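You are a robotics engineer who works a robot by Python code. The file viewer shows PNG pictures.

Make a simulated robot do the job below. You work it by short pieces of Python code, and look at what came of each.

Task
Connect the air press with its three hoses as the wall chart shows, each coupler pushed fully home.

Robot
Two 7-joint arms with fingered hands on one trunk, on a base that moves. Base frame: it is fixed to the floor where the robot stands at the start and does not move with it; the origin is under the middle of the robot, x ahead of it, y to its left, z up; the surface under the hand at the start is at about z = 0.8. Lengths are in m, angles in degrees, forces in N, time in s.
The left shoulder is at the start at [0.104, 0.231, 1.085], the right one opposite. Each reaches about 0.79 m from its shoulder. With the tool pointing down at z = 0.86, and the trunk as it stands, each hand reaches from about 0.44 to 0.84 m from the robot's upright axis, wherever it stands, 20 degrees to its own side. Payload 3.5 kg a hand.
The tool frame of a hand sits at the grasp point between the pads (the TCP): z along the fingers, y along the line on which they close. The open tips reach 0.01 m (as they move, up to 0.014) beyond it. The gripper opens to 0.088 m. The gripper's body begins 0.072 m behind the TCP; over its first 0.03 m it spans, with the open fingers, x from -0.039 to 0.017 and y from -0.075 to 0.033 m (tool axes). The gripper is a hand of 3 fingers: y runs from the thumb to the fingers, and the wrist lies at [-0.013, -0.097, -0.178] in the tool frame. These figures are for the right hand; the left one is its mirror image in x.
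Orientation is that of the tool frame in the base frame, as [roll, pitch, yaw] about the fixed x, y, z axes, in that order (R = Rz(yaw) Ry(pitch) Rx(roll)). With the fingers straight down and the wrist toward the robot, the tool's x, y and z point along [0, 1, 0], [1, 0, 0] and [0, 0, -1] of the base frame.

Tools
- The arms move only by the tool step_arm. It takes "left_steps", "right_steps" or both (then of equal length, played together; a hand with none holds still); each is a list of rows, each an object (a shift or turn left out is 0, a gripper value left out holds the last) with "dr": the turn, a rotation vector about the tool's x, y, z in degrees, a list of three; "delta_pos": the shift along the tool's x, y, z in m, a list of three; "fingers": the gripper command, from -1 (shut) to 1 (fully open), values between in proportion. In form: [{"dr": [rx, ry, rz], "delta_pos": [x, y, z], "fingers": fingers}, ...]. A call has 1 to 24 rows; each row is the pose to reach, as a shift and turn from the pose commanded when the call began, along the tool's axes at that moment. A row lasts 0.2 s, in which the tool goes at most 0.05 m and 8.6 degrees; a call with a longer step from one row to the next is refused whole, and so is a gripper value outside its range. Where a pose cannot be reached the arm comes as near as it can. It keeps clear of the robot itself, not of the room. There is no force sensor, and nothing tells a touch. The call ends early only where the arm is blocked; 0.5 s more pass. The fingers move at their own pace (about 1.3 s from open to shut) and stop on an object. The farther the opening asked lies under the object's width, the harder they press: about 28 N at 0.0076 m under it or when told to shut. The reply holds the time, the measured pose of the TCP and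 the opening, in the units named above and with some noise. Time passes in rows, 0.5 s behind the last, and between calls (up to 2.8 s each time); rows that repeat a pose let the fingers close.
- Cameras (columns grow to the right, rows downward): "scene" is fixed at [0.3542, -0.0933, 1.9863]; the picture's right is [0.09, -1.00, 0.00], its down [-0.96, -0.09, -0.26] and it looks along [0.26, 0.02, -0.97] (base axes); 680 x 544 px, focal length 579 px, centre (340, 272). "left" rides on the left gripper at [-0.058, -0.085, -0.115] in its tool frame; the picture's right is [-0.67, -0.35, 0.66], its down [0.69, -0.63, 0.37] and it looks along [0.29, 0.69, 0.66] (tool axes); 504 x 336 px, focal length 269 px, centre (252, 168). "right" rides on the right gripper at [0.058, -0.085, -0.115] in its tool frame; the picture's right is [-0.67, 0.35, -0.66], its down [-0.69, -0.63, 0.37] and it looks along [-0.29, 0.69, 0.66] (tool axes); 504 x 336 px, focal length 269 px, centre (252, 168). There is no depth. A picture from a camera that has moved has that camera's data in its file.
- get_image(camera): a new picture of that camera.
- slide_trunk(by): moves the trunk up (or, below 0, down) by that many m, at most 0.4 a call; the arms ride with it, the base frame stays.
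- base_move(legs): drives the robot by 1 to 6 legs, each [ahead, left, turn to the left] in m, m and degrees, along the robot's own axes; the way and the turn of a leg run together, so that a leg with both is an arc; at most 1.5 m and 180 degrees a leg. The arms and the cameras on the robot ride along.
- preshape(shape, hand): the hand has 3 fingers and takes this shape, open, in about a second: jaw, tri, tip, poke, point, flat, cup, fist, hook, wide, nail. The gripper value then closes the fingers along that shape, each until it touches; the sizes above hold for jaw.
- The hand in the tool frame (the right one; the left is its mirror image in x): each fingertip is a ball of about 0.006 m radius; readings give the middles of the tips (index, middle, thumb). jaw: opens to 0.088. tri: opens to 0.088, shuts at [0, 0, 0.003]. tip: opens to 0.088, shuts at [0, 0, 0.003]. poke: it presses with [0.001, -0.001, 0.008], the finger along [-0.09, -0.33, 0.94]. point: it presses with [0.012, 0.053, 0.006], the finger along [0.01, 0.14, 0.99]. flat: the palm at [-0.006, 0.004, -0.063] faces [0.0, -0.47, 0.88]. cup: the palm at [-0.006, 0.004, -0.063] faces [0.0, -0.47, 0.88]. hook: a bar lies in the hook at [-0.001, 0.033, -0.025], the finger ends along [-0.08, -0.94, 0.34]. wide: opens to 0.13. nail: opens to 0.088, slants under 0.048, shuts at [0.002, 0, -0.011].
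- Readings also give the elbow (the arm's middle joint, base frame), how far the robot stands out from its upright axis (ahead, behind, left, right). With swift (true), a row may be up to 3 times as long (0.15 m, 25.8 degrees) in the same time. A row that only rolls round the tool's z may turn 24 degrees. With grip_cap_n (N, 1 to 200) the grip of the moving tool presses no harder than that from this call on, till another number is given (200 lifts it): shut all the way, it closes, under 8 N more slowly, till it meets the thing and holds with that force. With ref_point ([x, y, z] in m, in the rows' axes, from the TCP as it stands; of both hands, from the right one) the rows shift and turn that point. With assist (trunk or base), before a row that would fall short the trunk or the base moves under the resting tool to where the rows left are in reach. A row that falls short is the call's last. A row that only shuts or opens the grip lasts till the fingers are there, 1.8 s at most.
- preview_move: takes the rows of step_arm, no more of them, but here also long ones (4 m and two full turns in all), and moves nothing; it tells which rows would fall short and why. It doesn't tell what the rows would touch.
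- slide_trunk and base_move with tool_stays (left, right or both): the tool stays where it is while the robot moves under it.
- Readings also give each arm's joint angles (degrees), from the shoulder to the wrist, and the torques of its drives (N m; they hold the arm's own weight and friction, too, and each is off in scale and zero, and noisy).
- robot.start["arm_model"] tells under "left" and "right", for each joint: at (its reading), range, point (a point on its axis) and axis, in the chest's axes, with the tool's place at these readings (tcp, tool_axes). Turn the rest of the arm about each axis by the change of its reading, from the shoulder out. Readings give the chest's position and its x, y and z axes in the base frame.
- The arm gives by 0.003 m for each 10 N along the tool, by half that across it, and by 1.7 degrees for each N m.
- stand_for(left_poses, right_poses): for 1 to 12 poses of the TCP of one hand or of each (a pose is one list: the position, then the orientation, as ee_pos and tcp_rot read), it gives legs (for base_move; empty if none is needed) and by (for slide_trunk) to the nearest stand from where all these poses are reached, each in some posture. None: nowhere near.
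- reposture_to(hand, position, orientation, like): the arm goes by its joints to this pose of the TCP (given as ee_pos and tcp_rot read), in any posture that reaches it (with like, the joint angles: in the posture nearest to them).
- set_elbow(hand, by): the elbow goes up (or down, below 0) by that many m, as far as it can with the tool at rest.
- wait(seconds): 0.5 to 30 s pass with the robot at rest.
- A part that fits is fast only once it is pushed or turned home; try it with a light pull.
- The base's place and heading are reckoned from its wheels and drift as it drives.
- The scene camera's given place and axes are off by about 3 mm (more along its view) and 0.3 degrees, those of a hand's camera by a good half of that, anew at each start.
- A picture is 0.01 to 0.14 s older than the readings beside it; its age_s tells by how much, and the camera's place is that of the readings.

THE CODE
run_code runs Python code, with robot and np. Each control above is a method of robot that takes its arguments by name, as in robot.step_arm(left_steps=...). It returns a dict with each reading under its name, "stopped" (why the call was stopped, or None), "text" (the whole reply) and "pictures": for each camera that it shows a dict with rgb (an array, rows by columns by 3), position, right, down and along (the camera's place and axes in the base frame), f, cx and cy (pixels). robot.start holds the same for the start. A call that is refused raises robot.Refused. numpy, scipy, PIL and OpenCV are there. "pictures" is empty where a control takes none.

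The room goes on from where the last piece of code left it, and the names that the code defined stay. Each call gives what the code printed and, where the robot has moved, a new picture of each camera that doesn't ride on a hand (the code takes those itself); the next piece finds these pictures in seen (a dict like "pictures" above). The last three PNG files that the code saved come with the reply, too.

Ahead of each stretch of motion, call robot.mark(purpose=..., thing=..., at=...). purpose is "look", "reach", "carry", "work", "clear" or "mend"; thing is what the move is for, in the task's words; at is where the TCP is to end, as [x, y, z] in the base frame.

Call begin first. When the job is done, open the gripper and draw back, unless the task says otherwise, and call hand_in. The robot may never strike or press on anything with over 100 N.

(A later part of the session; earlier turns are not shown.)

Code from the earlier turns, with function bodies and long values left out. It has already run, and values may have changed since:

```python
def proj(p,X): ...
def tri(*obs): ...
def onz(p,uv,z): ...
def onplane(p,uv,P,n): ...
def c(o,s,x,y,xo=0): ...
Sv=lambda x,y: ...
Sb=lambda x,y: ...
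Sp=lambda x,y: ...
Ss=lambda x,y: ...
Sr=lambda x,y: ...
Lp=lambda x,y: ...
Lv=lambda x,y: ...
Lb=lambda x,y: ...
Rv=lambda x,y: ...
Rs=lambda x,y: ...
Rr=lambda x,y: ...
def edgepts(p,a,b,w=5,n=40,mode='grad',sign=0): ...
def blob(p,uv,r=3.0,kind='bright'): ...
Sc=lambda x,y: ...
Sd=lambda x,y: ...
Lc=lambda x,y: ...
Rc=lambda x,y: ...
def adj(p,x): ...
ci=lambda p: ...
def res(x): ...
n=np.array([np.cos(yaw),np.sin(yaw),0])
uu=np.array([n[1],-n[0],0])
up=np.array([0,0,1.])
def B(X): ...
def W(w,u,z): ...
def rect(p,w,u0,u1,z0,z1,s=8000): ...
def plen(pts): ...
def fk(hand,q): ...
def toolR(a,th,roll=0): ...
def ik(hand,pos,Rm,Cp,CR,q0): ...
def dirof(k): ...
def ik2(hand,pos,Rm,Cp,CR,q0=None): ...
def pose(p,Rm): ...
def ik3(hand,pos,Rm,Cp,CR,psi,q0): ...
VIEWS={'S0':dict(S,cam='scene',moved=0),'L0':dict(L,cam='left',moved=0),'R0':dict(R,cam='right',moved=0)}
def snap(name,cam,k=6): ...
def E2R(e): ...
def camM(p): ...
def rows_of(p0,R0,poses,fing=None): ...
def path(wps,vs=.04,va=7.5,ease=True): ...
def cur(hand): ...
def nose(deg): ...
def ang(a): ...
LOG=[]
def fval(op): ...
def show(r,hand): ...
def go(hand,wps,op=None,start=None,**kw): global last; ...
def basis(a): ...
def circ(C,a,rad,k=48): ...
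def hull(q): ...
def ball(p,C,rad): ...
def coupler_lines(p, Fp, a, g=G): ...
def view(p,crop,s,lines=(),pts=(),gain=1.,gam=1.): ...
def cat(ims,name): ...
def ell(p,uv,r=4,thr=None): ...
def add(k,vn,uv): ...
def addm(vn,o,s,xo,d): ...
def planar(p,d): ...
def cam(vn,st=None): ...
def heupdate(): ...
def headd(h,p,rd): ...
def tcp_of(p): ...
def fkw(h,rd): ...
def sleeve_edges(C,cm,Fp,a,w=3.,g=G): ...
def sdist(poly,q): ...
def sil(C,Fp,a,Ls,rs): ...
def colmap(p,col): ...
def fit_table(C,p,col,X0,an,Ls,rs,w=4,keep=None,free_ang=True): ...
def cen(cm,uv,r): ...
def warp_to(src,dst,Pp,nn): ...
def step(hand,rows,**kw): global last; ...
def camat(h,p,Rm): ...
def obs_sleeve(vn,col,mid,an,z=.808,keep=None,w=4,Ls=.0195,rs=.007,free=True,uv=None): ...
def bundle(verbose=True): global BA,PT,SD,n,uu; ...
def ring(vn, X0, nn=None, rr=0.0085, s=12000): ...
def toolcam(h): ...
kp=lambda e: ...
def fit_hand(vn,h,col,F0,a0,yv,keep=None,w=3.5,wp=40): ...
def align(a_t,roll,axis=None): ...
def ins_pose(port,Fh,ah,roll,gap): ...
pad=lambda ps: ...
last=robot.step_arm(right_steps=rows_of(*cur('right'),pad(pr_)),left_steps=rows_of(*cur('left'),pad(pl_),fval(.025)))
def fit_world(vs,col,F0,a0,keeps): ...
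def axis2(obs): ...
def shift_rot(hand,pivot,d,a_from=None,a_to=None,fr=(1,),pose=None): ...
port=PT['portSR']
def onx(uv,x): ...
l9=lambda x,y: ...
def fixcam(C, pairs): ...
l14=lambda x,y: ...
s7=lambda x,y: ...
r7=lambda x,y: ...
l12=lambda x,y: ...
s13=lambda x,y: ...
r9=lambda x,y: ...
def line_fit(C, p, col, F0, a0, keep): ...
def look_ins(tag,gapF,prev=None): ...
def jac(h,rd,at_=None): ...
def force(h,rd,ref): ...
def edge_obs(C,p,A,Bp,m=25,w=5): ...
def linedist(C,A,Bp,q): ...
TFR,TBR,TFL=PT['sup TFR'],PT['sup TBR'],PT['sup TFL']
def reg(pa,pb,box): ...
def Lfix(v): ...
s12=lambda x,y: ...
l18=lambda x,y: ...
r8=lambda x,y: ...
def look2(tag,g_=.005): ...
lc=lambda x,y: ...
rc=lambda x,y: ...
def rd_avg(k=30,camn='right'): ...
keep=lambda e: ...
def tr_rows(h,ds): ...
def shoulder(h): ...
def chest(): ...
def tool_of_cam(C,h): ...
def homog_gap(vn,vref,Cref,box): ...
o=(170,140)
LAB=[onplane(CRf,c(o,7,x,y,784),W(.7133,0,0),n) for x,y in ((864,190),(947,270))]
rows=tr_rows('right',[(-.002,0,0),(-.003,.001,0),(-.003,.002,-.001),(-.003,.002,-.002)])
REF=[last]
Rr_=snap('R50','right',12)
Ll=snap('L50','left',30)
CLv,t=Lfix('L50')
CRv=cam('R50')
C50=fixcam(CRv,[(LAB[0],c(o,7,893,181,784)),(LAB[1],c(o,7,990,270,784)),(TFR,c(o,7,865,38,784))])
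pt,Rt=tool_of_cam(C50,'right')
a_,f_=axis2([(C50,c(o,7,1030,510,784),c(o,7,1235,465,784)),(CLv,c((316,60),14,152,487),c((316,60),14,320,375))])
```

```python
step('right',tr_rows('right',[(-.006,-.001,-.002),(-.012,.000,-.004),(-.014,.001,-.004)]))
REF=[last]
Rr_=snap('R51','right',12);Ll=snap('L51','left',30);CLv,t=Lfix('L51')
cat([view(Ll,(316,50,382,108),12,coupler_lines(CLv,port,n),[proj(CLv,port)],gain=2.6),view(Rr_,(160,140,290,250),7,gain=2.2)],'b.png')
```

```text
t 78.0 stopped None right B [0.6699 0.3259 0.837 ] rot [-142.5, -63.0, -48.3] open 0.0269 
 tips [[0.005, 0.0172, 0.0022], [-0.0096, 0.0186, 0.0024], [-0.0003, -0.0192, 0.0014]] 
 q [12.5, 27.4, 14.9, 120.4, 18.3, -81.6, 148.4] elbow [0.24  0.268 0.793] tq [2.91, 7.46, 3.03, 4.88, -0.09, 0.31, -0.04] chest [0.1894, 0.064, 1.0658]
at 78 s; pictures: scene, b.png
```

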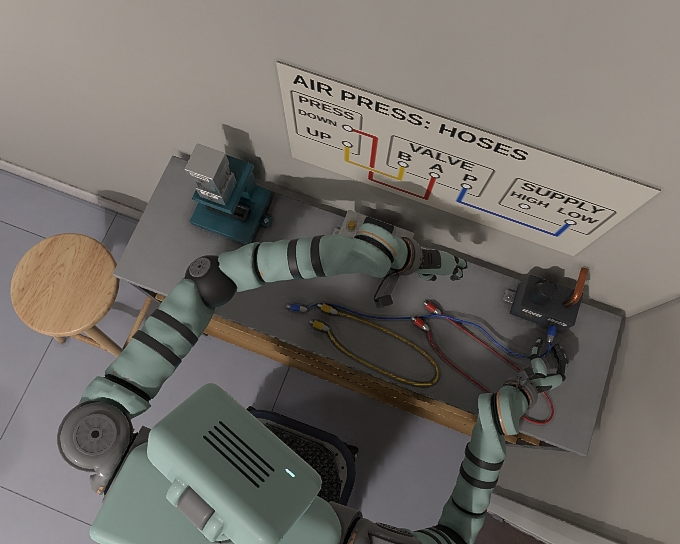

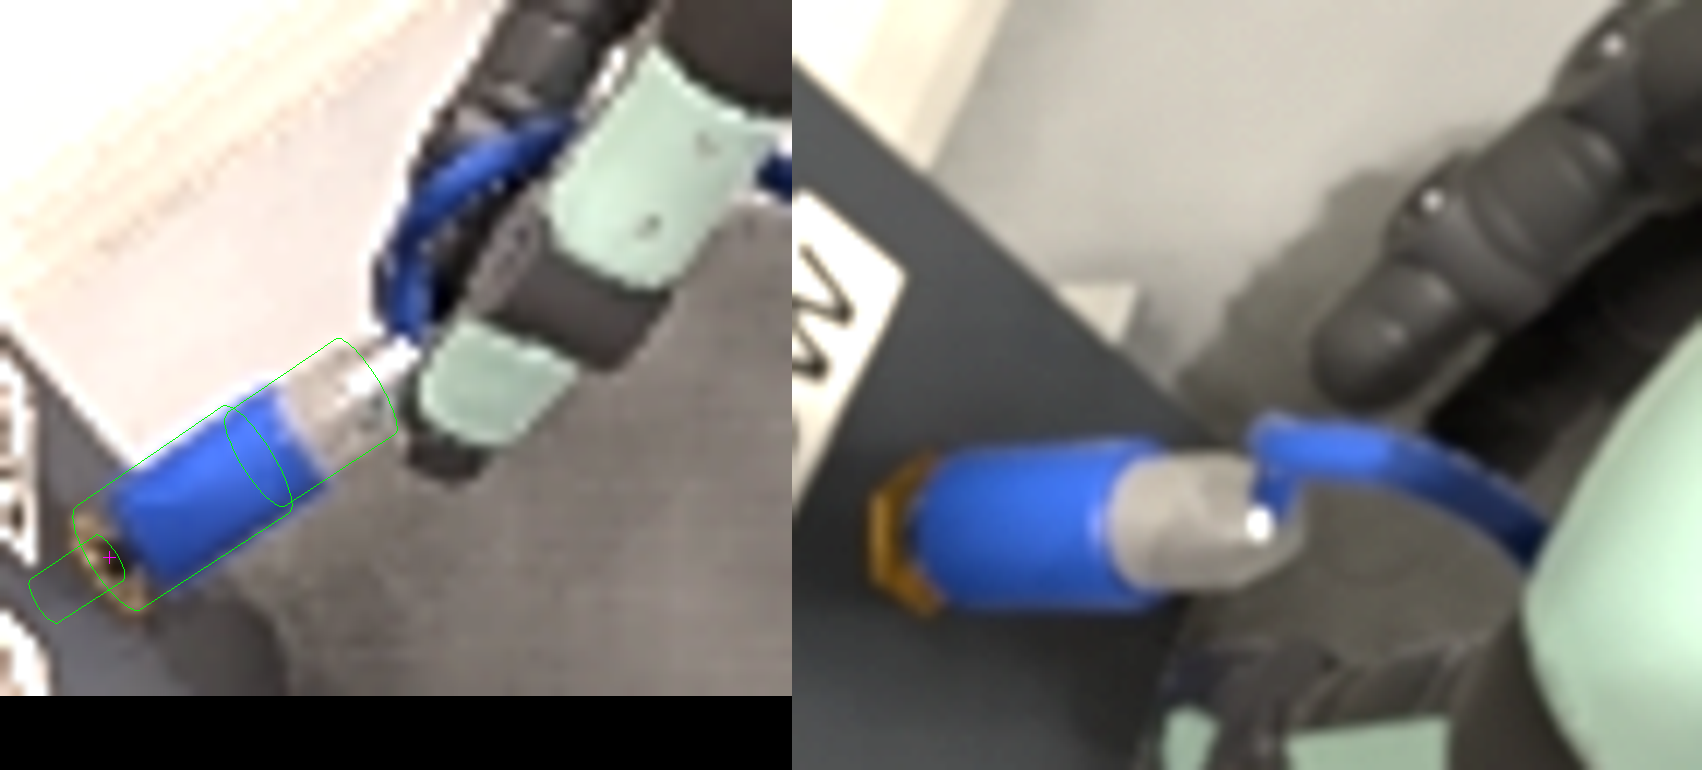

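```python
o=(160,140);CRv=cam('R51')
C51=fixcam(CRv,[(LAB[0],c(o,7,803,190,792)),(LAB[1],c(o,7,907,273,792))])
pt,Rt=tool_of_cam(C51,'right');print(B(pt))
a0=np.array(n-uu*.15+up*.1);a0/=np.linalg.norm(a0)
Fx,ax,e=line_fit(C51,VIEWS['R51'],'b',port-n*.004+uu*.001-up*.0005,a0,None)
Fl,al,el=line_fit(CLv,VIEWS['L51'],'b',port-n*.004+uu*.001-up*.0005,a0,None)
a_,f_=axis2([(C51,proj(C51,Fx),proj(C51,Fx-ax*.02)),(CLv,proj(CLv,Fl),proj(CLv,Fl-al*.02))])
Fc=f_((Fx@n+Fl@n)/2)
print(B(a_),ang(a_),B(Fx-port),B(Fl-port),B(Fc-port),B(Fc-a_*.031-port))
for v in last['right_fingertips']:print('tip',B(pt+Rt@np.array(v)-port))
cat([view(VIEWS['L51'],(316,50,382,108),12,coupler_lines(CLv,Fc,a_),gain=2.6),view(VIEWS['R51'],(160,140,290,250),7,coupler_lines(C51,Fc,a_),gain=2.2)],'b.png')
```

```text
cam fix mm [-2.  -1.6 -0.5] [ 0.06 -0.09  0.03] res [ 0.1 -0.1 -0.2 -0. ]
[0.6694 0.3255 0.8386]
[ 0.9977 -0.0658  0.0144] 3.7735105436323813 [-0.0024  0.0004 -0.0006] [-0.0034  0.0006 -0.0009] [-0.0029  0.0005 -0.0009] [-0.0338  0.0026 -0.0013]
tip [-0.0387  0.0205 -0.0038]
tip [-0.044   0.0183 -0.0172]
tip [-0.0425 -0.0156  0.0019]
at 78 s; pictures: b.png
```

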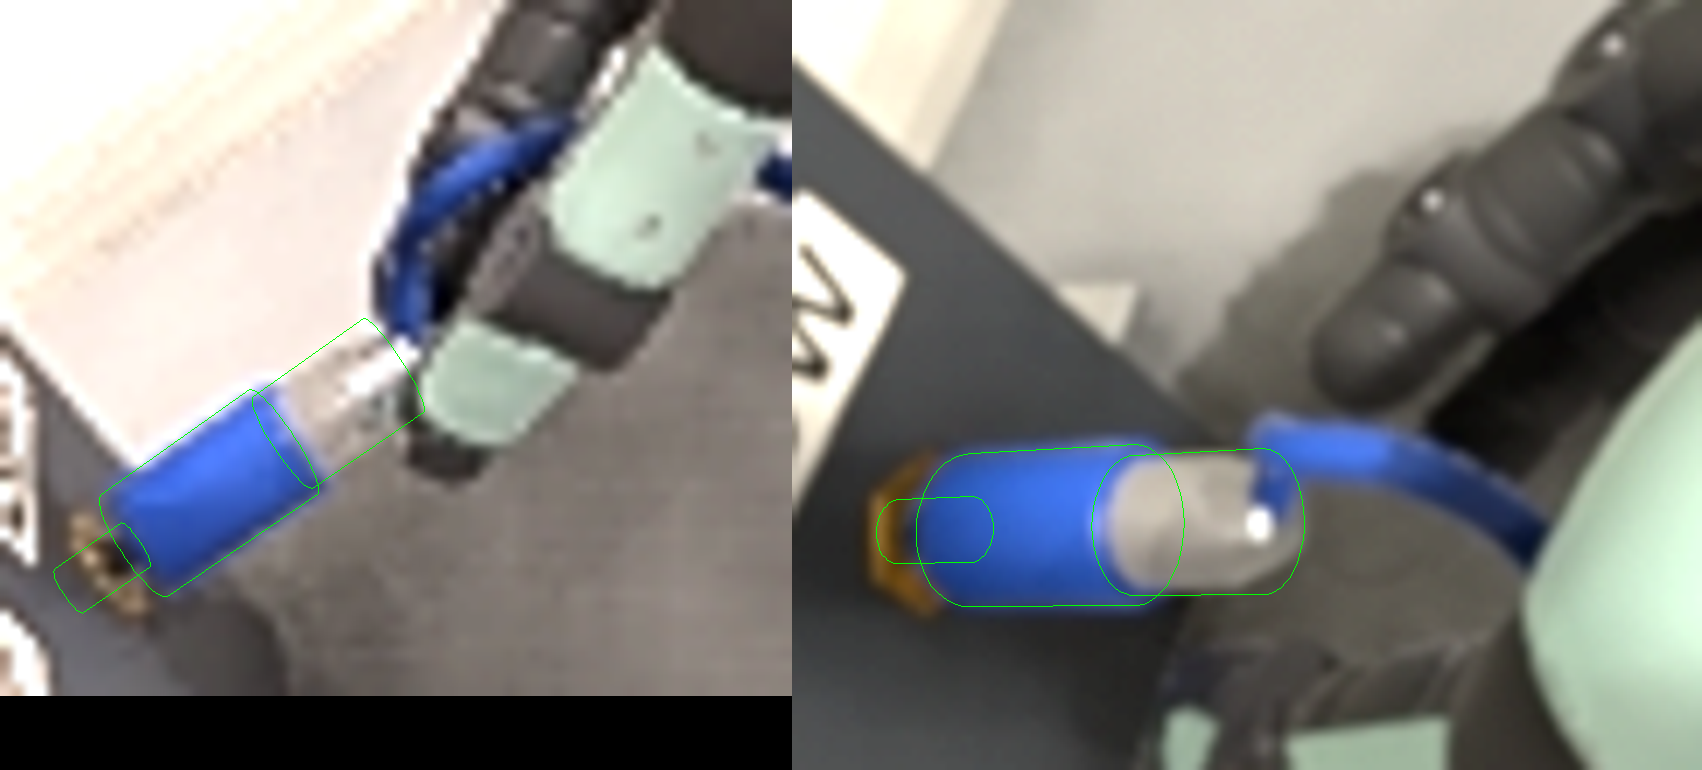

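```python
T1=np.array([-.0015,0.0005,.003])
Pg=port+W(-.0350,.0024,-.0015)
R3_=toolR(nose(2),75,11);p3=Pg-R3_@T1
ps=path([(pt,Rt),(p3,R3_)],va=5,ease=False);rows=rows_of(pt,Rt,ps,fval(.017));print(len(rows),B(p3-pt))
pv=robot.preview_move(right_steps=rows);print(pv['text'][:100])
if 'every row' in pv['text']:
    step('right',rows,grip_cap_n=200)
    REF=[last]
    Rr_=snap('R52','right',12);Ll=snap('L52','left',30);CLv,t=Lfix('L52')
    cat([view(Ll,(316,50,382,108),12,coupler_lines(CLv,Fc,a_),[proj(CLv,port)],gain=2.6),view(Rr_,(160,140,290,250),7,gain=2.2)],'b.png')
```

```text
2 [ 0.0056 -0.0007  0.0034]
every row is in reach
right fingertips at the last pose, as now bent (base frame): [[0.563, -0.512, 
t 78.9 stopped None right B [0.6761 0.324  0.8406] rot [-143.3, -71.3, -48.7] open 0.0175 
 tips [[0.005, 0.0097, 0.0017], [-0.0094, 0.0143, 0.0019], [0.0014, -0.0102, 0.0006]] 
 q [11.5, 23.9, 13.2, 118.7, 3.6, -70.0, 148.1] elbow [0.227 0.249 0.782] tq [2.28, 5.74, 2.75, 5.86, -0.17, 0.34, 0.02] chest [0.1894, 0.0639, 1.0663]
at 79 s; pictures: scene, b.png
```

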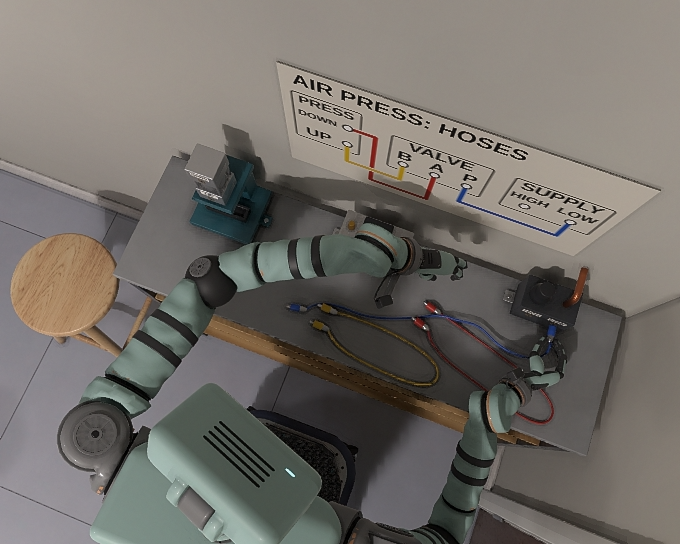

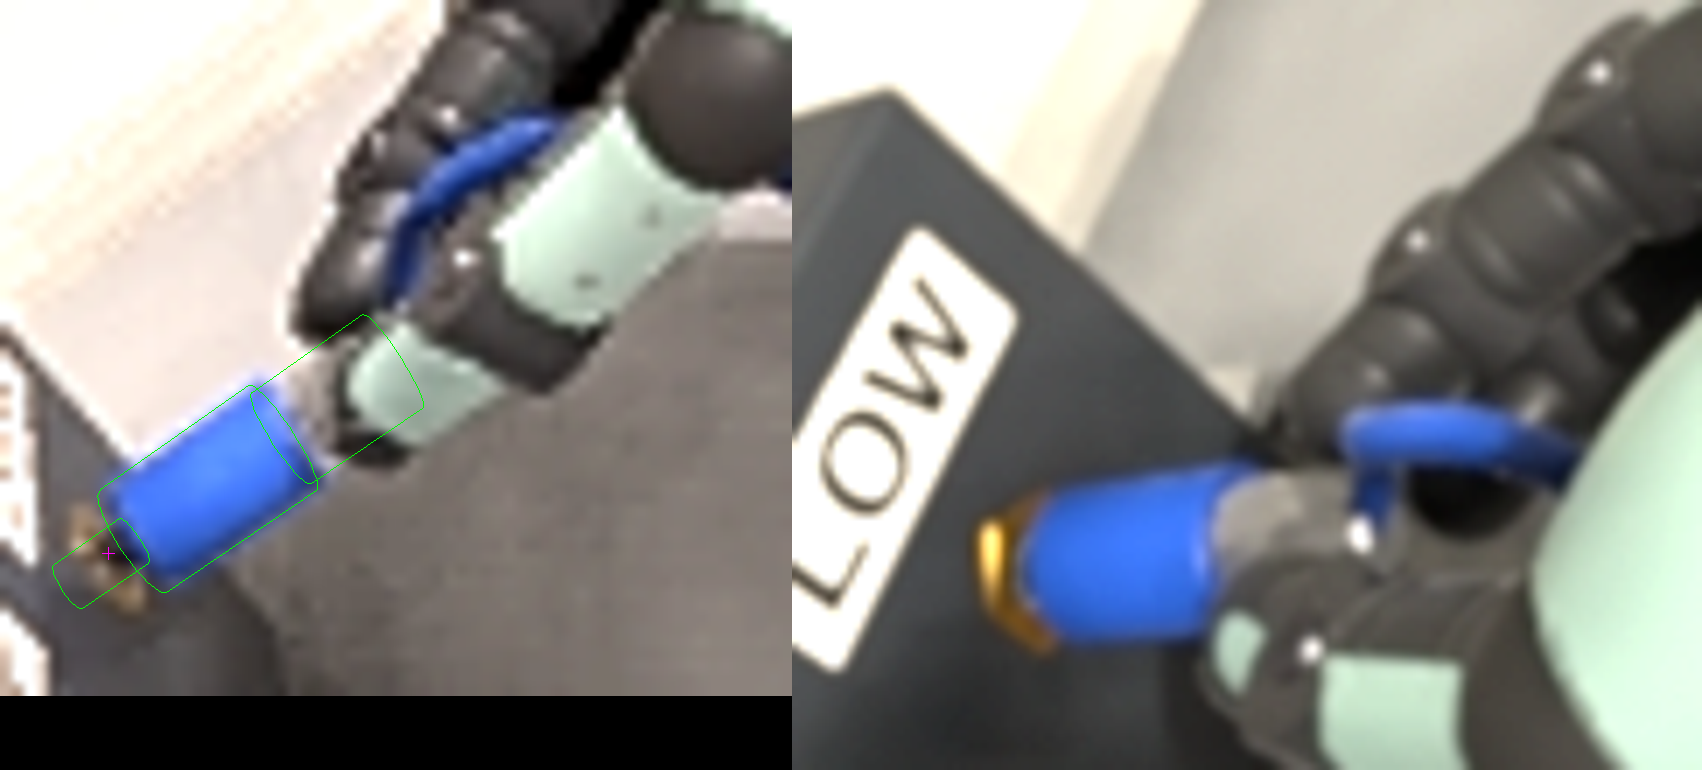

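```python
C52=fixcam(cam('R52'),[(LAB[0],c(o,7,918,225,792)),(LAB[1],c(o,7,1020,318,792)),(TFR,c(o,7,890,85,792))])
pt,Rt=tool_of_cam(C52,'right');print(B(pt),B(pt+Rt@T1-port))
Fx,ax,e=line_fit(C52,VIEWS['R52'],'b',Fc,a_,lambda e:e[:,0]<222)
Fl,al,el=line_fit(CLv,VIEWS['L52'],'b',Fc,a_,None)
a2,f_=axis2([(C52,proj(C52,Fx),proj(C52,Fx-ax*.02)),(CLv,proj(CLv,Fl),proj(CLv,Fl-al*.02))])
F2=f_((Fx@n+Fl@n)/2)
print(B(a2),B(Fx-port),B(Fl-port),B(F2-a2*.032-port))
tp=[pt+Rt@np.array(v) for v in last['right_fingertips']]
for v in tp:print('tip',B(v-port))
cat([view(VIEWS['L52'],(316,50,382,108),12,coupler_lines(CLv,F2,a2),[proj(CLv,v) for v in tp],gain=2.6),view(VIEWS['R52'],(160,140,290,250),7,coupler_lines(C52,F2,a2),[proj(C52,v) for v in tp],gain=2.2)],'b.png')
```

```text
cam fix mm [-2.7 -1.   1. ] [ 0.05 -0.11  0.04] res [-0.3  0.  -0.5 -0.6  0.6  0.5]
[0.6774 0.325  0.8416] [-0.0327  0.0025 -0.002 ]
[ 0.9978 -0.0656  0.0116] [-0.0031  0.0008 -0.0007] [-0.0039  0.0005 -0.001 ] [-0.0354  0.0036 -0.002 ]
tip [-0.0318  0.0128  0.0028]
tip [-0.0353  0.0148 -0.0118]
tip [-0.0346 -0.0073  0.0034]
at 79 s; pictures: b.png
```

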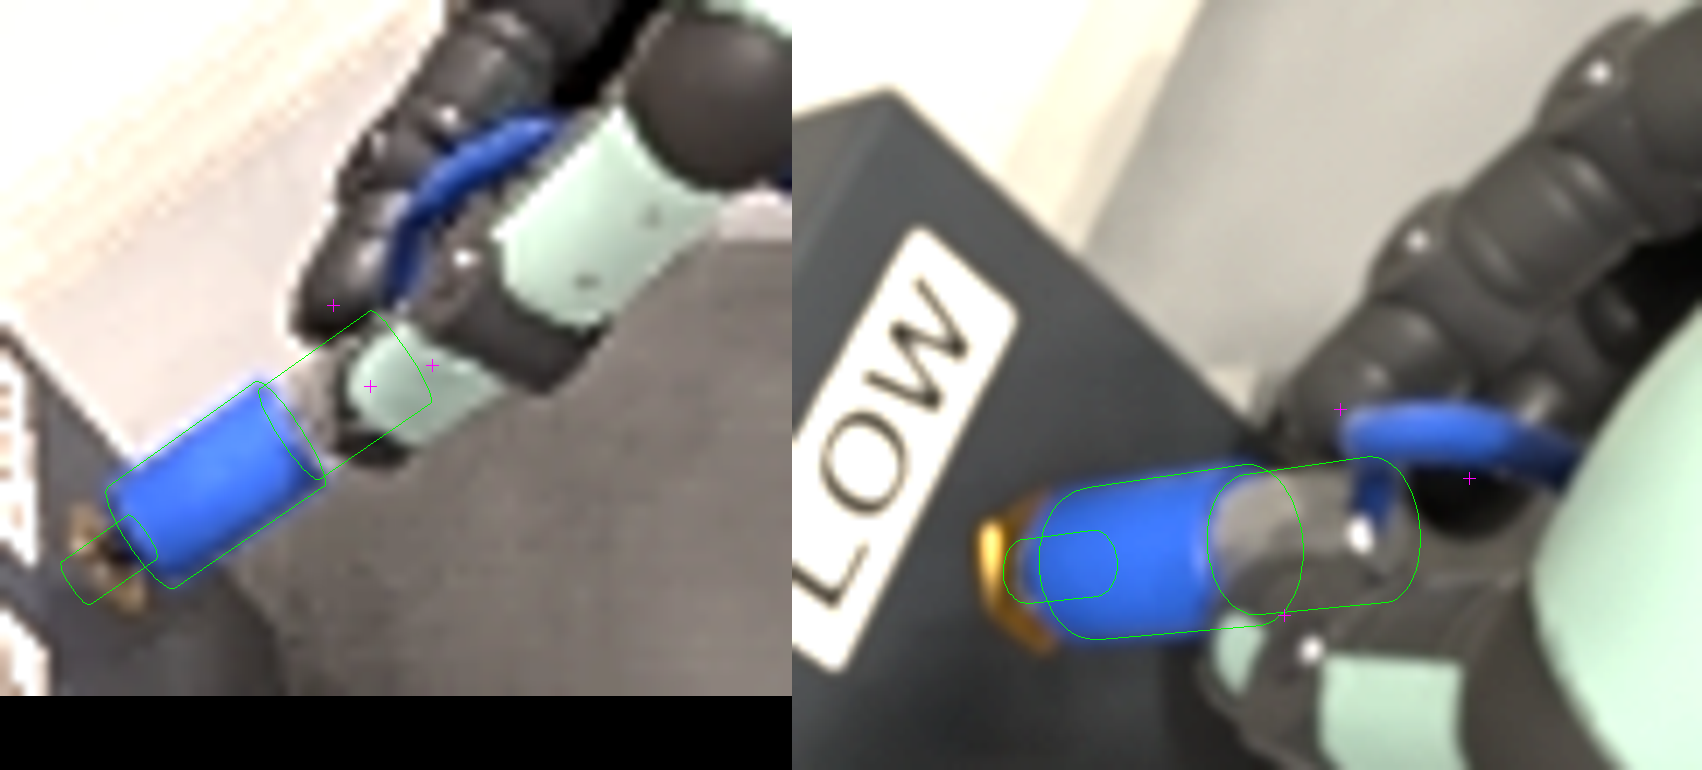

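```python
robot.mark(purpose='work',thing='blue hose coupler home in SUPPLY LOW',at=[float(v) for v in port-n*.03])
rows=tr_rows('right',[(-.0015,0,-.0005),(-.001,-.0005,-.0005),(.002,-.0015,0),(.005,-.002,.0003)])
for r_ in rows:r_['fingers']=fval(.003)
step('right',rows)
print('force',force('right',last,REF))
Rr_=snap('R53','right',12);Ll=snap('L53','left',30);CLv,t=Lfix('L53')
cat([view(Ll,(316,50,382,108),12,coupler_lines(CLv,port,n),[proj(CLv,port)],gain=2.6),view(Rr_,(160,140,290,250),7,gain=2.2)],'b.png')
```

```text
t 80.2 stopped None right B [0.6779 0.3225 0.842 ] rot [-143.4, -71.2, -48.6] open 0.004 
 tips [[0.0044, 0.0042, 0.0033], [-0.0101, 0.0078, 0.0025], [0.0005, -0.0057, 0.0012]] 
 q [12.1, 23.5, 13.1, 118.4, 3.4, -70.4, 147.9] elbow [0.233 0.25  0.784] tq [4.25, 6.38, 1.57, 4.74, 0.08, 1.08, -0.02] chest [0.1895, 0.0648, 1.0679]
force [11.   1.1 -1.1]
at 80 s; pictures: scene, b.png
```

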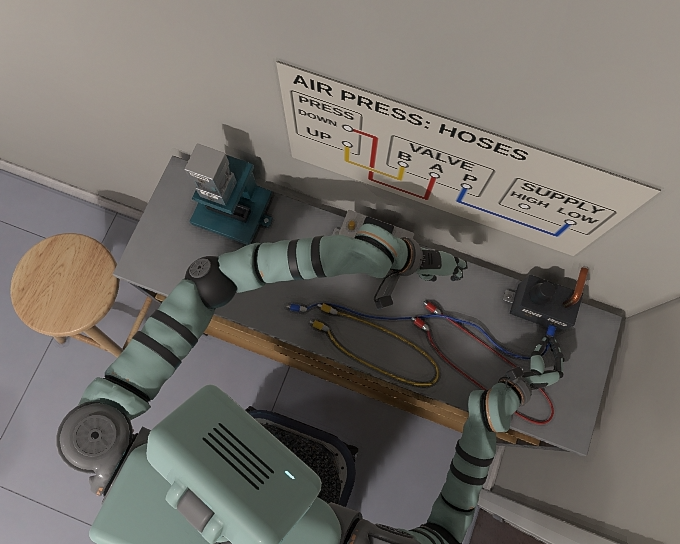

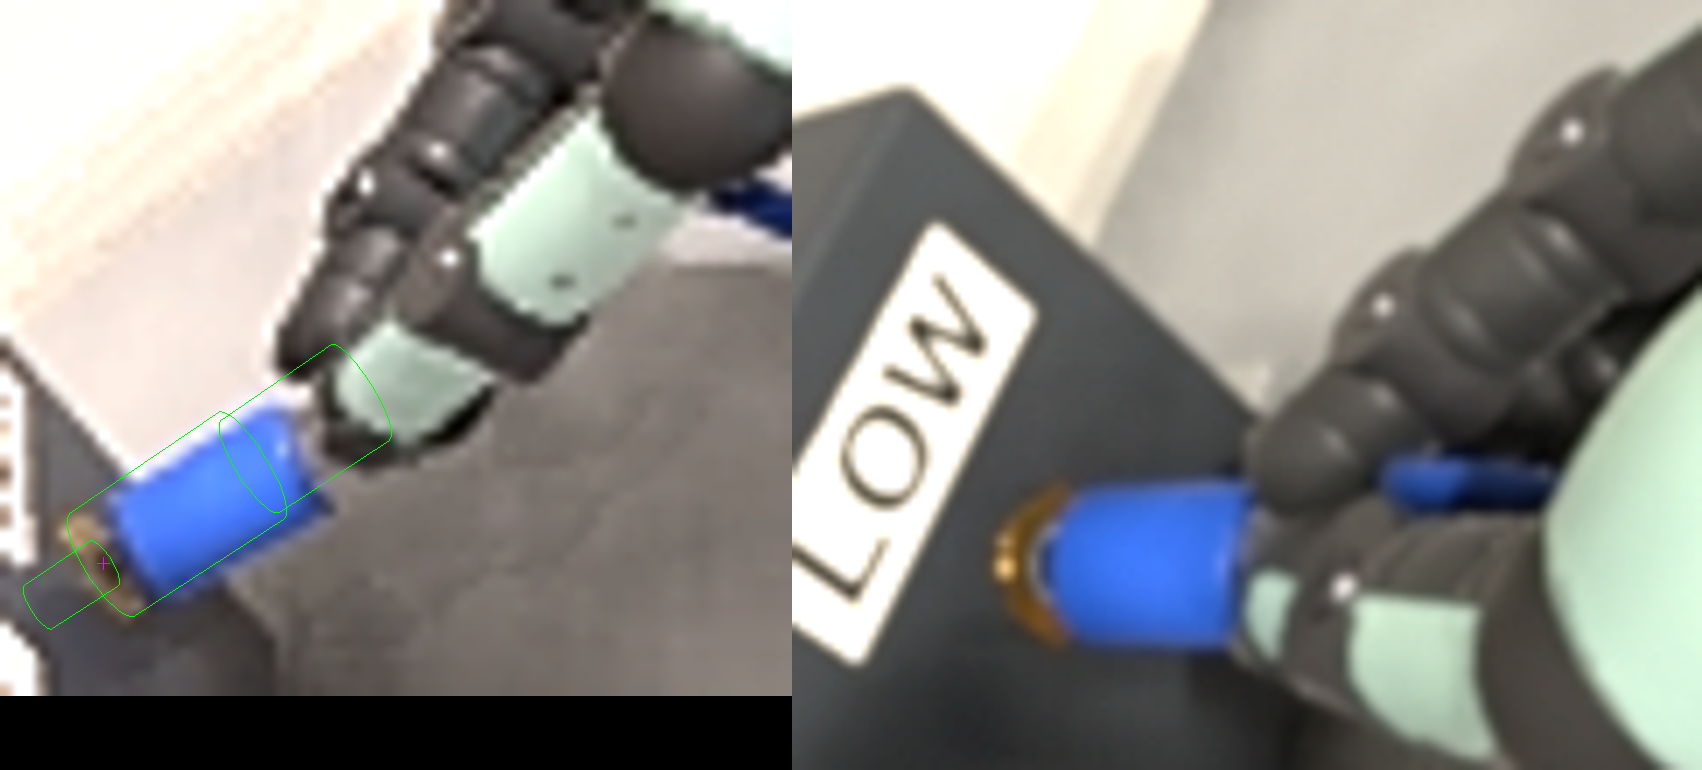

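```python
step('right',tr_rows('right',[(.001,.0004,.002),(.004,.0004,.002),(.006,.0004,.002)]))
print('force',force('right',last,REF))
Rr_=snap('R54','right',12);Ll=snap('L54','left',30);CLv,t=Lfix('L54')
cat([view(Ll,(316,50,382,108),12,coupler_lines(CLv,port,n),[proj(CLv,port)],gain=2.6),view(Rr_,(160,140,290,250),7,gain=2.2)],'b.png')
```

```text
t 81.3 stopped None right B [0.6827 0.3244 0.8442] rot [-143.9, -71.2, -48.2] open 0.0045 
 tips [[0.0042, 0.0016, 0.001], [-0.0106, 0.0078, 0.0032], [0.0021, -0.0054, 0.0024]] 
 q [13.2, 23.7, 13.3, 117.4, 3.5, -70.5, 147.6] elbow [0.24  0.249 0.781] tq [4.66, 5.69, 0.69, 5.43, 0.41, 1.64, -0.06] chest [0.1875, 0.0657, 1.0676]
force [12.  -1.6 -0.3]
at 81 s; pictures: scene, b.png
```

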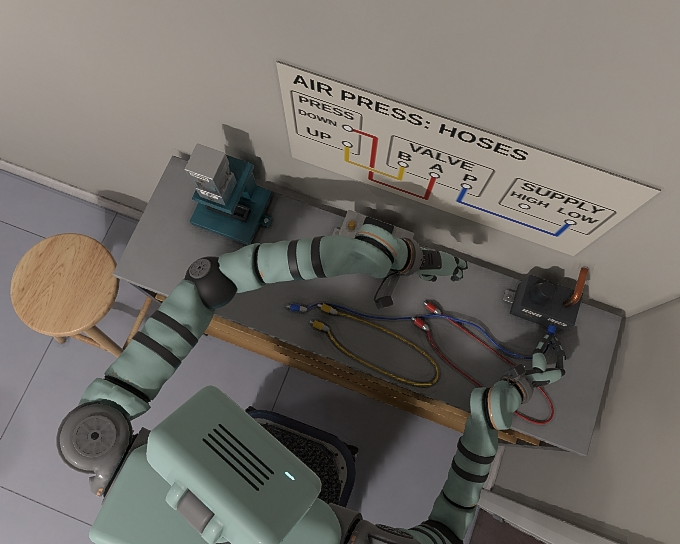

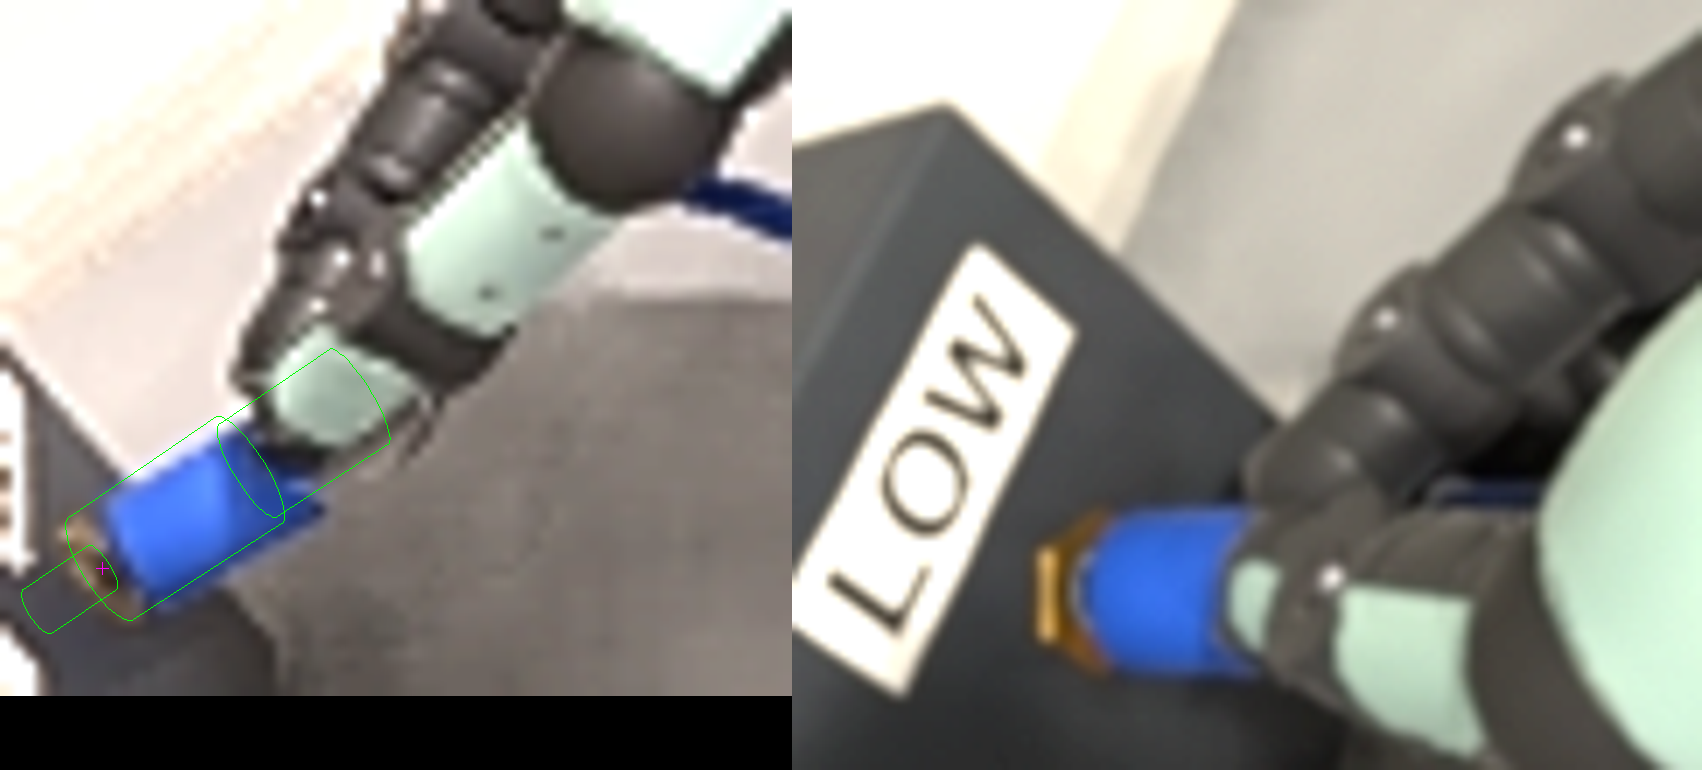

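```python
robot.mark(purpose='mend',thing='blue hose coupler in SUPPLY LOW',at=[float(v) for v in port-n*.028])
rows=tr_rows('right',[(-.003,0,0),(-.004,0,-.003),(-.003,0,-.006)])
for r_ in rows:r_['fingers']=fval(.022)
step('right',rows)
REF=[last]
Rr_=snap('R55','right',12);Ll=snap('L55','left',30);CLv,t=Lfix('L55')
cat([view(Ll,(316,50,382,108),12,coupler_lines(CLv,port,n),[proj(CLv,port)],gain=2.6),view(Rr_,(160,140,290,250),7,gain=2.2)],'b.png')
```

```text
t 82.4 stopped None right B [0.6833 0.3217 0.8379] rot [-143.1, -71.3, -48.8] open 0.0225 
 tips [[0.005, 0.0175, 0.0031], [-0.0092, 0.0178, 0.0029], [0.0001, -0.0177, 0.0017]] 
 q [12.7, 23.1, 12.9, 117.0, 2.5, -69.1, 147.7] elbow [0.237 0.247 0.782] tq [3.0, 6.23, 2.47, 5.57, -0.13, 0.25, -0.02] chest [0.1902, 0.0653, 1.0671]
at 82 s; pictures: scene, b.png
```

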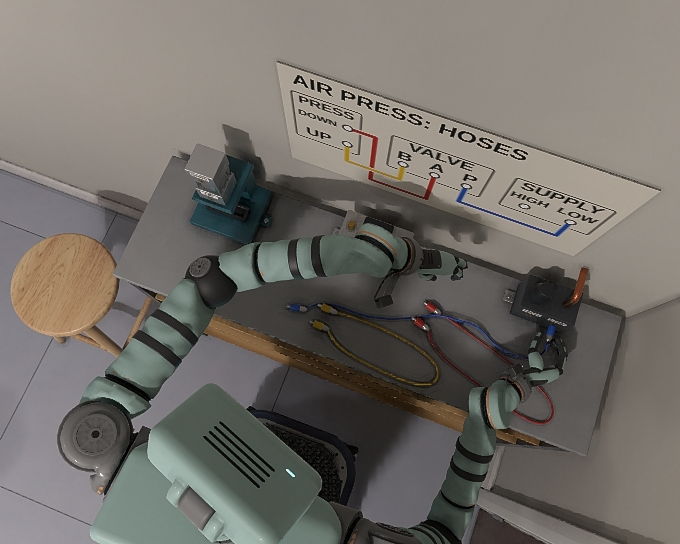

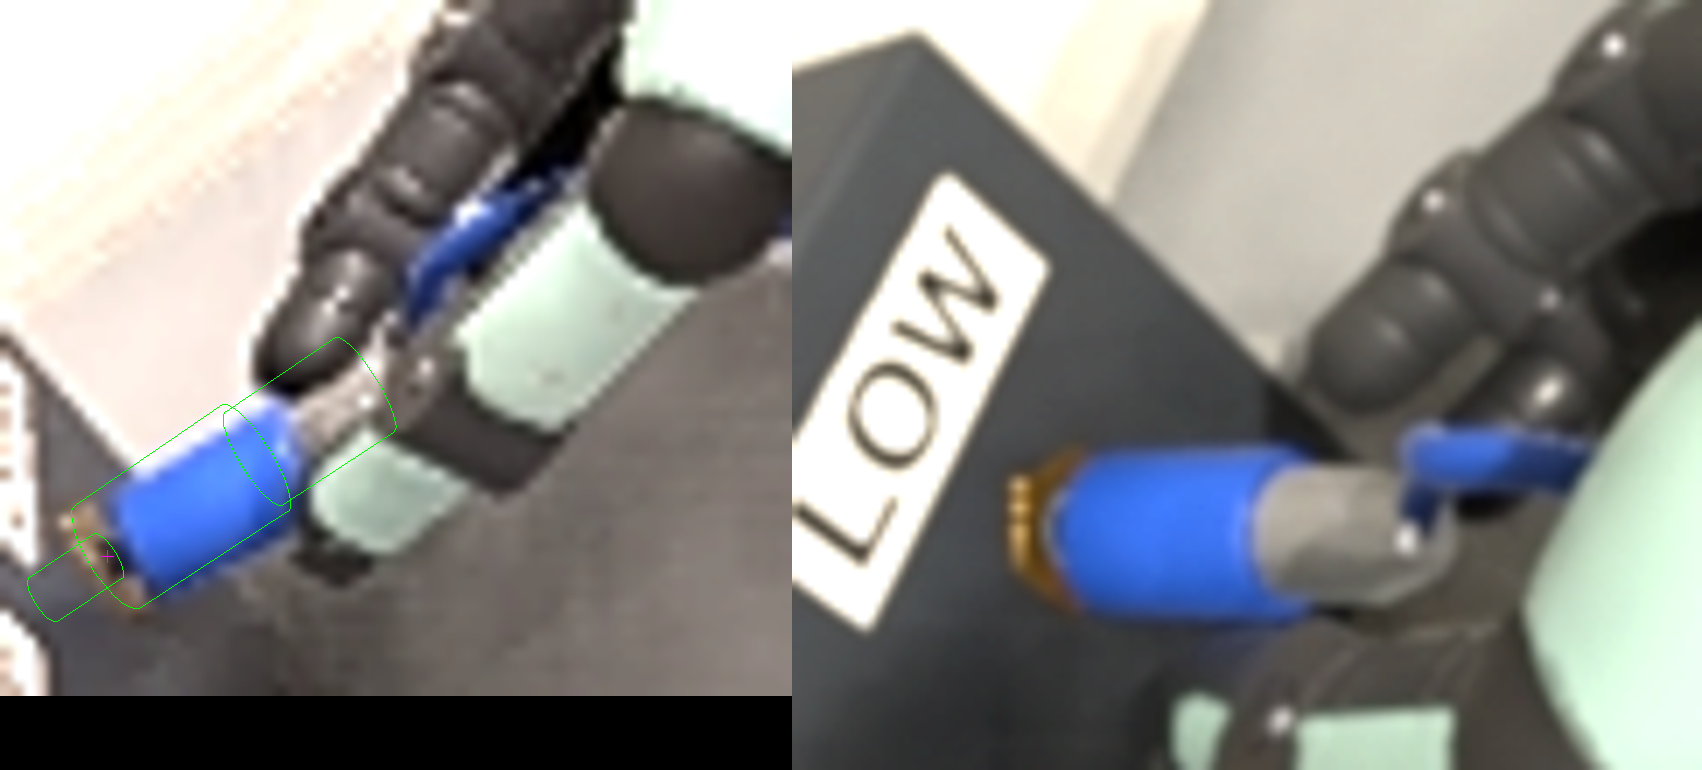

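```python
def meas2(CR_,vr,CL_,vl,col,F0,a0,kr=None,kl=None):
    Fx,ax,e=line_fit(CR_,VIEWS[vr],col,F0,a0,kr)
    Fl,al,el=line_fit(CL_,VIEWS[vl],col,F0,a0,kl)
    a2,f_=axis2([(CR_,proj(CR_,Fx),proj(CR_,Fx-ax*.02)),(CL_,proj(CL_,Fl),proj(CL_,Fl-al*.02))])
    return f_((Fx@n+Fl@n)/2),a2,Fx,Fl
C55=fixcam(cam('R55'),[(LAB[0],c(o,7,947,170,792)),(LAB[1],c(o,7,1052,267,792)),(TFR,c(o,7,917,28,792))])
pt,Rt=tool_of_cam(C55,'right');print(B(pt))
F2,a2,Fx,Fl=meas2(C55,'R55',CLv,'L55','b',port+W(-.0035,0,-.001),(n+up*.05)/np.linalg.norm(n+up*.05),lambda e:e[:,0]<228)
print(B(a2),B(Fx-port),B(Fl-port),'grip pt',B(F2-a2*.0235-port),'in tool',Rt.T@(F2-a2*.0235-pt))
tp=[pt+Rt@np.array(v) for v in last['right_fingertips']]
for v in tp:print('tip',B(v-port))
cat([view(VIEWS['L55'],(316,50,382,108),12,coupler_lines(CLv,F2,a2),[proj(CLv,v) for v in tp],gain=2.6),view(VIEWS['R55'],(160,140,290,250),7,coupler_lines(C55,F2,a2),[proj(C55,v) for v in tp],gain=2.2)],'b.png')
```

```text
cam fix mm [-1.1 -1.1  1.3] [ 0.04 -0.05  0.06] res [-0.2  0.1 -0.6 -0.5  0.8  0.3]
[0.684  0.3229 0.838 ]
[ 0.9924 -0.0162  0.1222] [-0.003  -0.0002 -0.0011] [-0.0037 -0.0001 -0.0012] grip pt [-0.0266  0.0003 -0.0041] in tool [-0.0003  0.0001  0.0021]
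tip [-0.0236  0.0182 -0.0027]
tip [-0.0276  0.016  -0.0162]
tip [-0.0275 -0.017  -0.0002]
at 82 s; pictures: b.png
```

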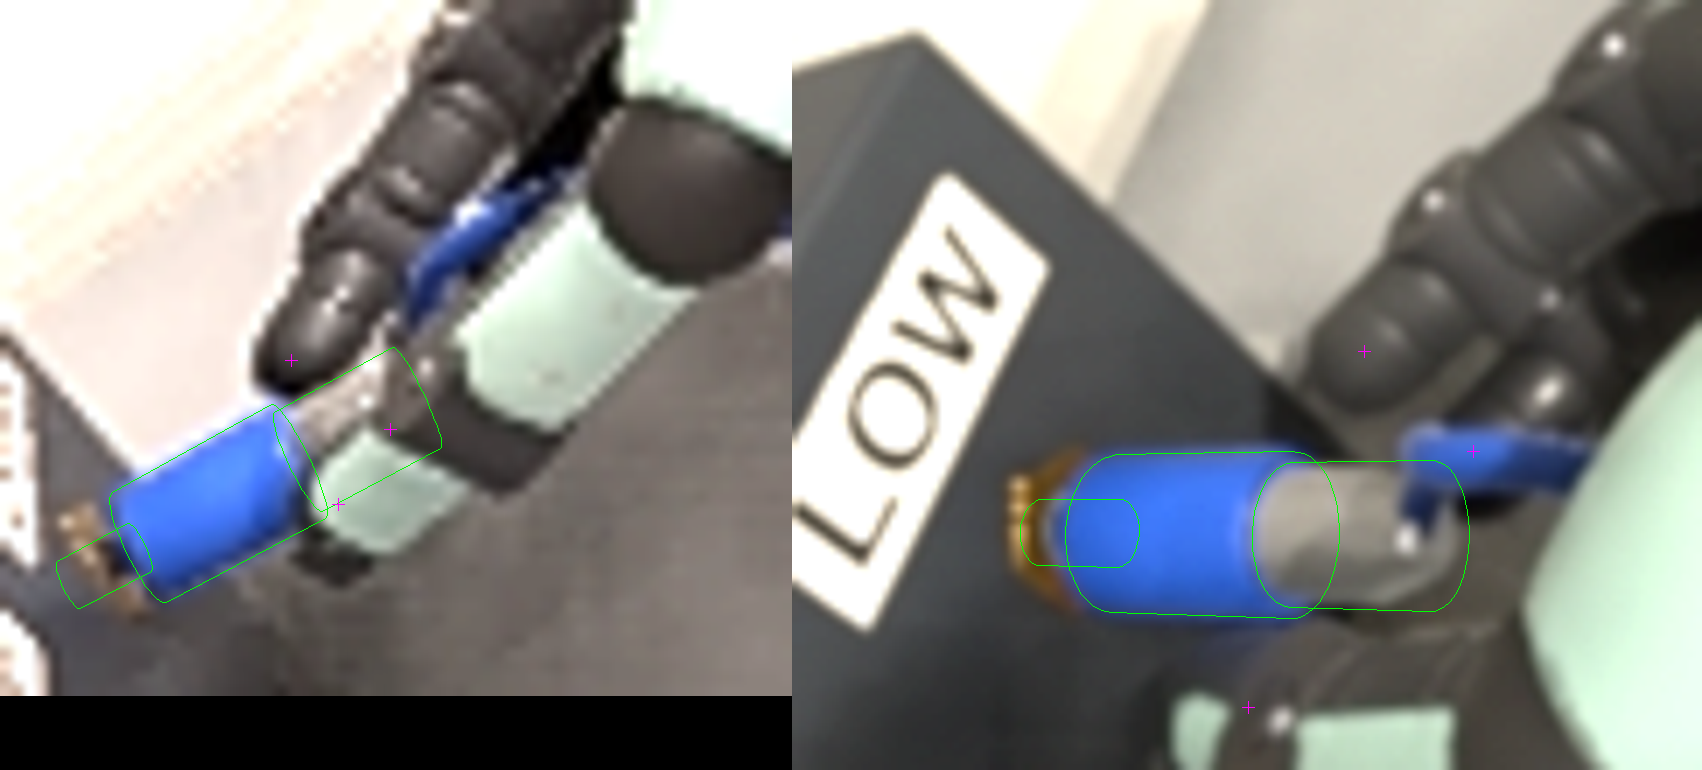

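```python
robot.mark(purpose='work',thing='blue hose coupler home in SUPPLY LOW',at=[float(v) for v in port-n*.024])
d1=np.array([-.0029,0,0]);p,Rt_=cur('right')
rows=[{'delta_pos':list(d1)}]+[{'delta_pos':list(d1),'fingers':fval(.0055)}]*2
rows+=[{'delta_pos':[float(v) for v in d1+Rt_.T@W(*d)]} for d in [(.0015,0,.003),(.005,0,.0032)]]
step('right',rows)
print('force',force('right',last,REF))
Rr_=snap('R56','right',12);Ll=snap('L56','left',30);CLv,t=Lfix('L56')
cat([view(Ll,(316,50,382,108),12,coupler_lines(CLv,port,n),[proj(CLv,port)],gain=2.6),view(Rr_,(160,140,290,250),7,gain=2.2)],'b.png')
```

```text
t 84.5 stopped None right B [0.6831 0.3242 0.8387] rot [-143.0, -71.3, -49.0] open 0.0052 
 tips [[0.0046, 0.01, 0.0046], [-0.0095, 0.0066, 0.0017], [-0.0003, -0.008, 0.0024]] 
 q [13.1, 22.9, 13.0, 116.7, 2.4, -69.4, 147.5] elbow [0.24  0.244 0.783] tq [5.02, 5.61, 1.0, 6.45, 0.25, 1.66, -0.04] chest [0.188, 0.0641, 1.0672]
force [ 7.3 -3.   2.1]
at 84 s; pictures: scene, b.png
```

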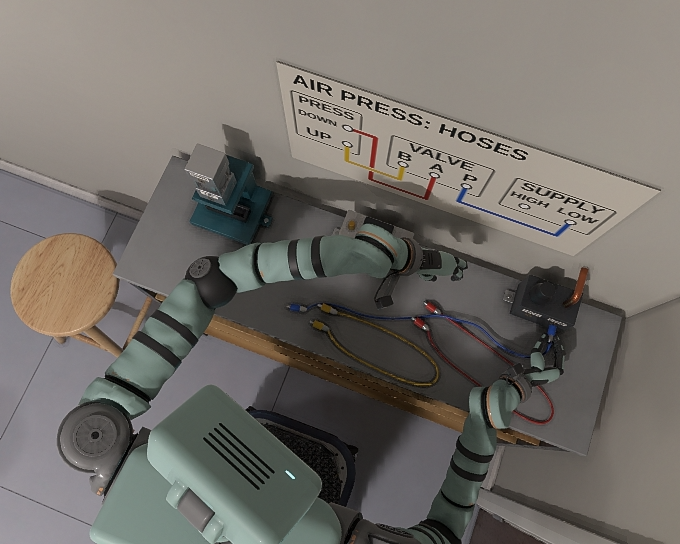

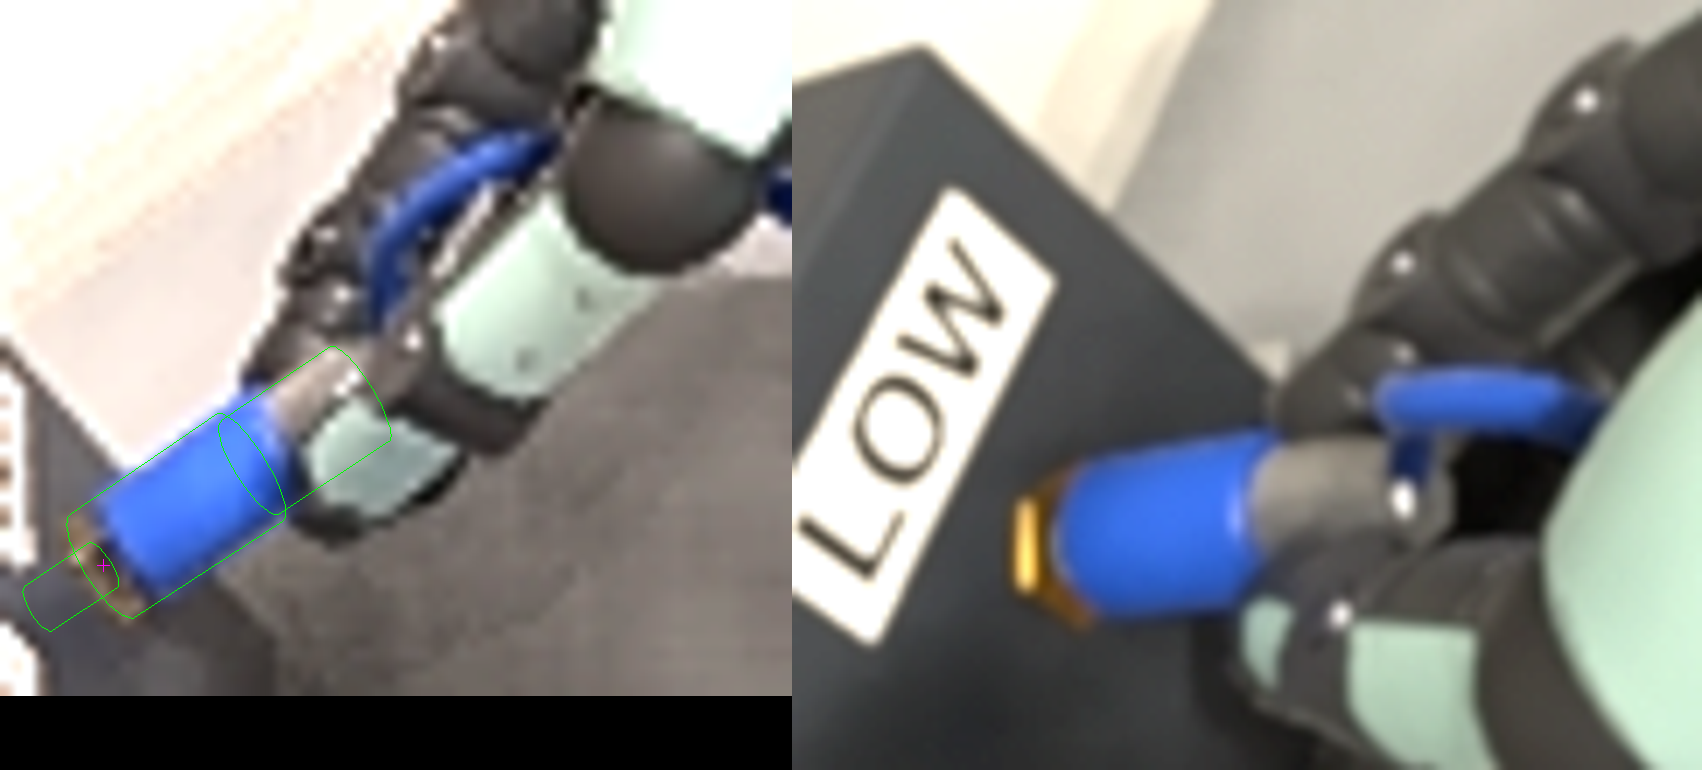

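```python
step('right',tr_rows('right',[(.003,-.0014,.0003),(.008,-.0016,.0003)]))
print('force',force('right',last,REF))
Rr_=snap('R57','right',12);Ll=snap('L57','left',30);CLv,t=Lfix('L57')
cat([view(Ll,(316,50,382,108),12,coupler_lines(CLv,port,n),[proj(CLv,port)],gain=2.6),view(Rr_,(160,140,290,250),7,gain=2.2)],'b.png')
```

```text
t 85.4 stopped None right B [0.6935 0.3206 0.8384] rot [-143.0, -71.2, -49.3] open 0.006 
 tips [[0.0055, 0.0112, 0.0038], [-0.0086, 0.0071, 0.0026], [-0.0006, -0.01, 0.0023]] 
 q [14.8, 22.6, 12.7, 115.2, 1.7, -69.4, 147.5] elbow [0.246 0.239 0.784] tq [4.72, 6.11, 1.63, 5.94, 0.02, 1.17, -0.02] chest [0.1903, 0.0641, 1.0675]
force [ 6.2 -1.   1.4]
at 85 s; pictures: scene, b.png
```

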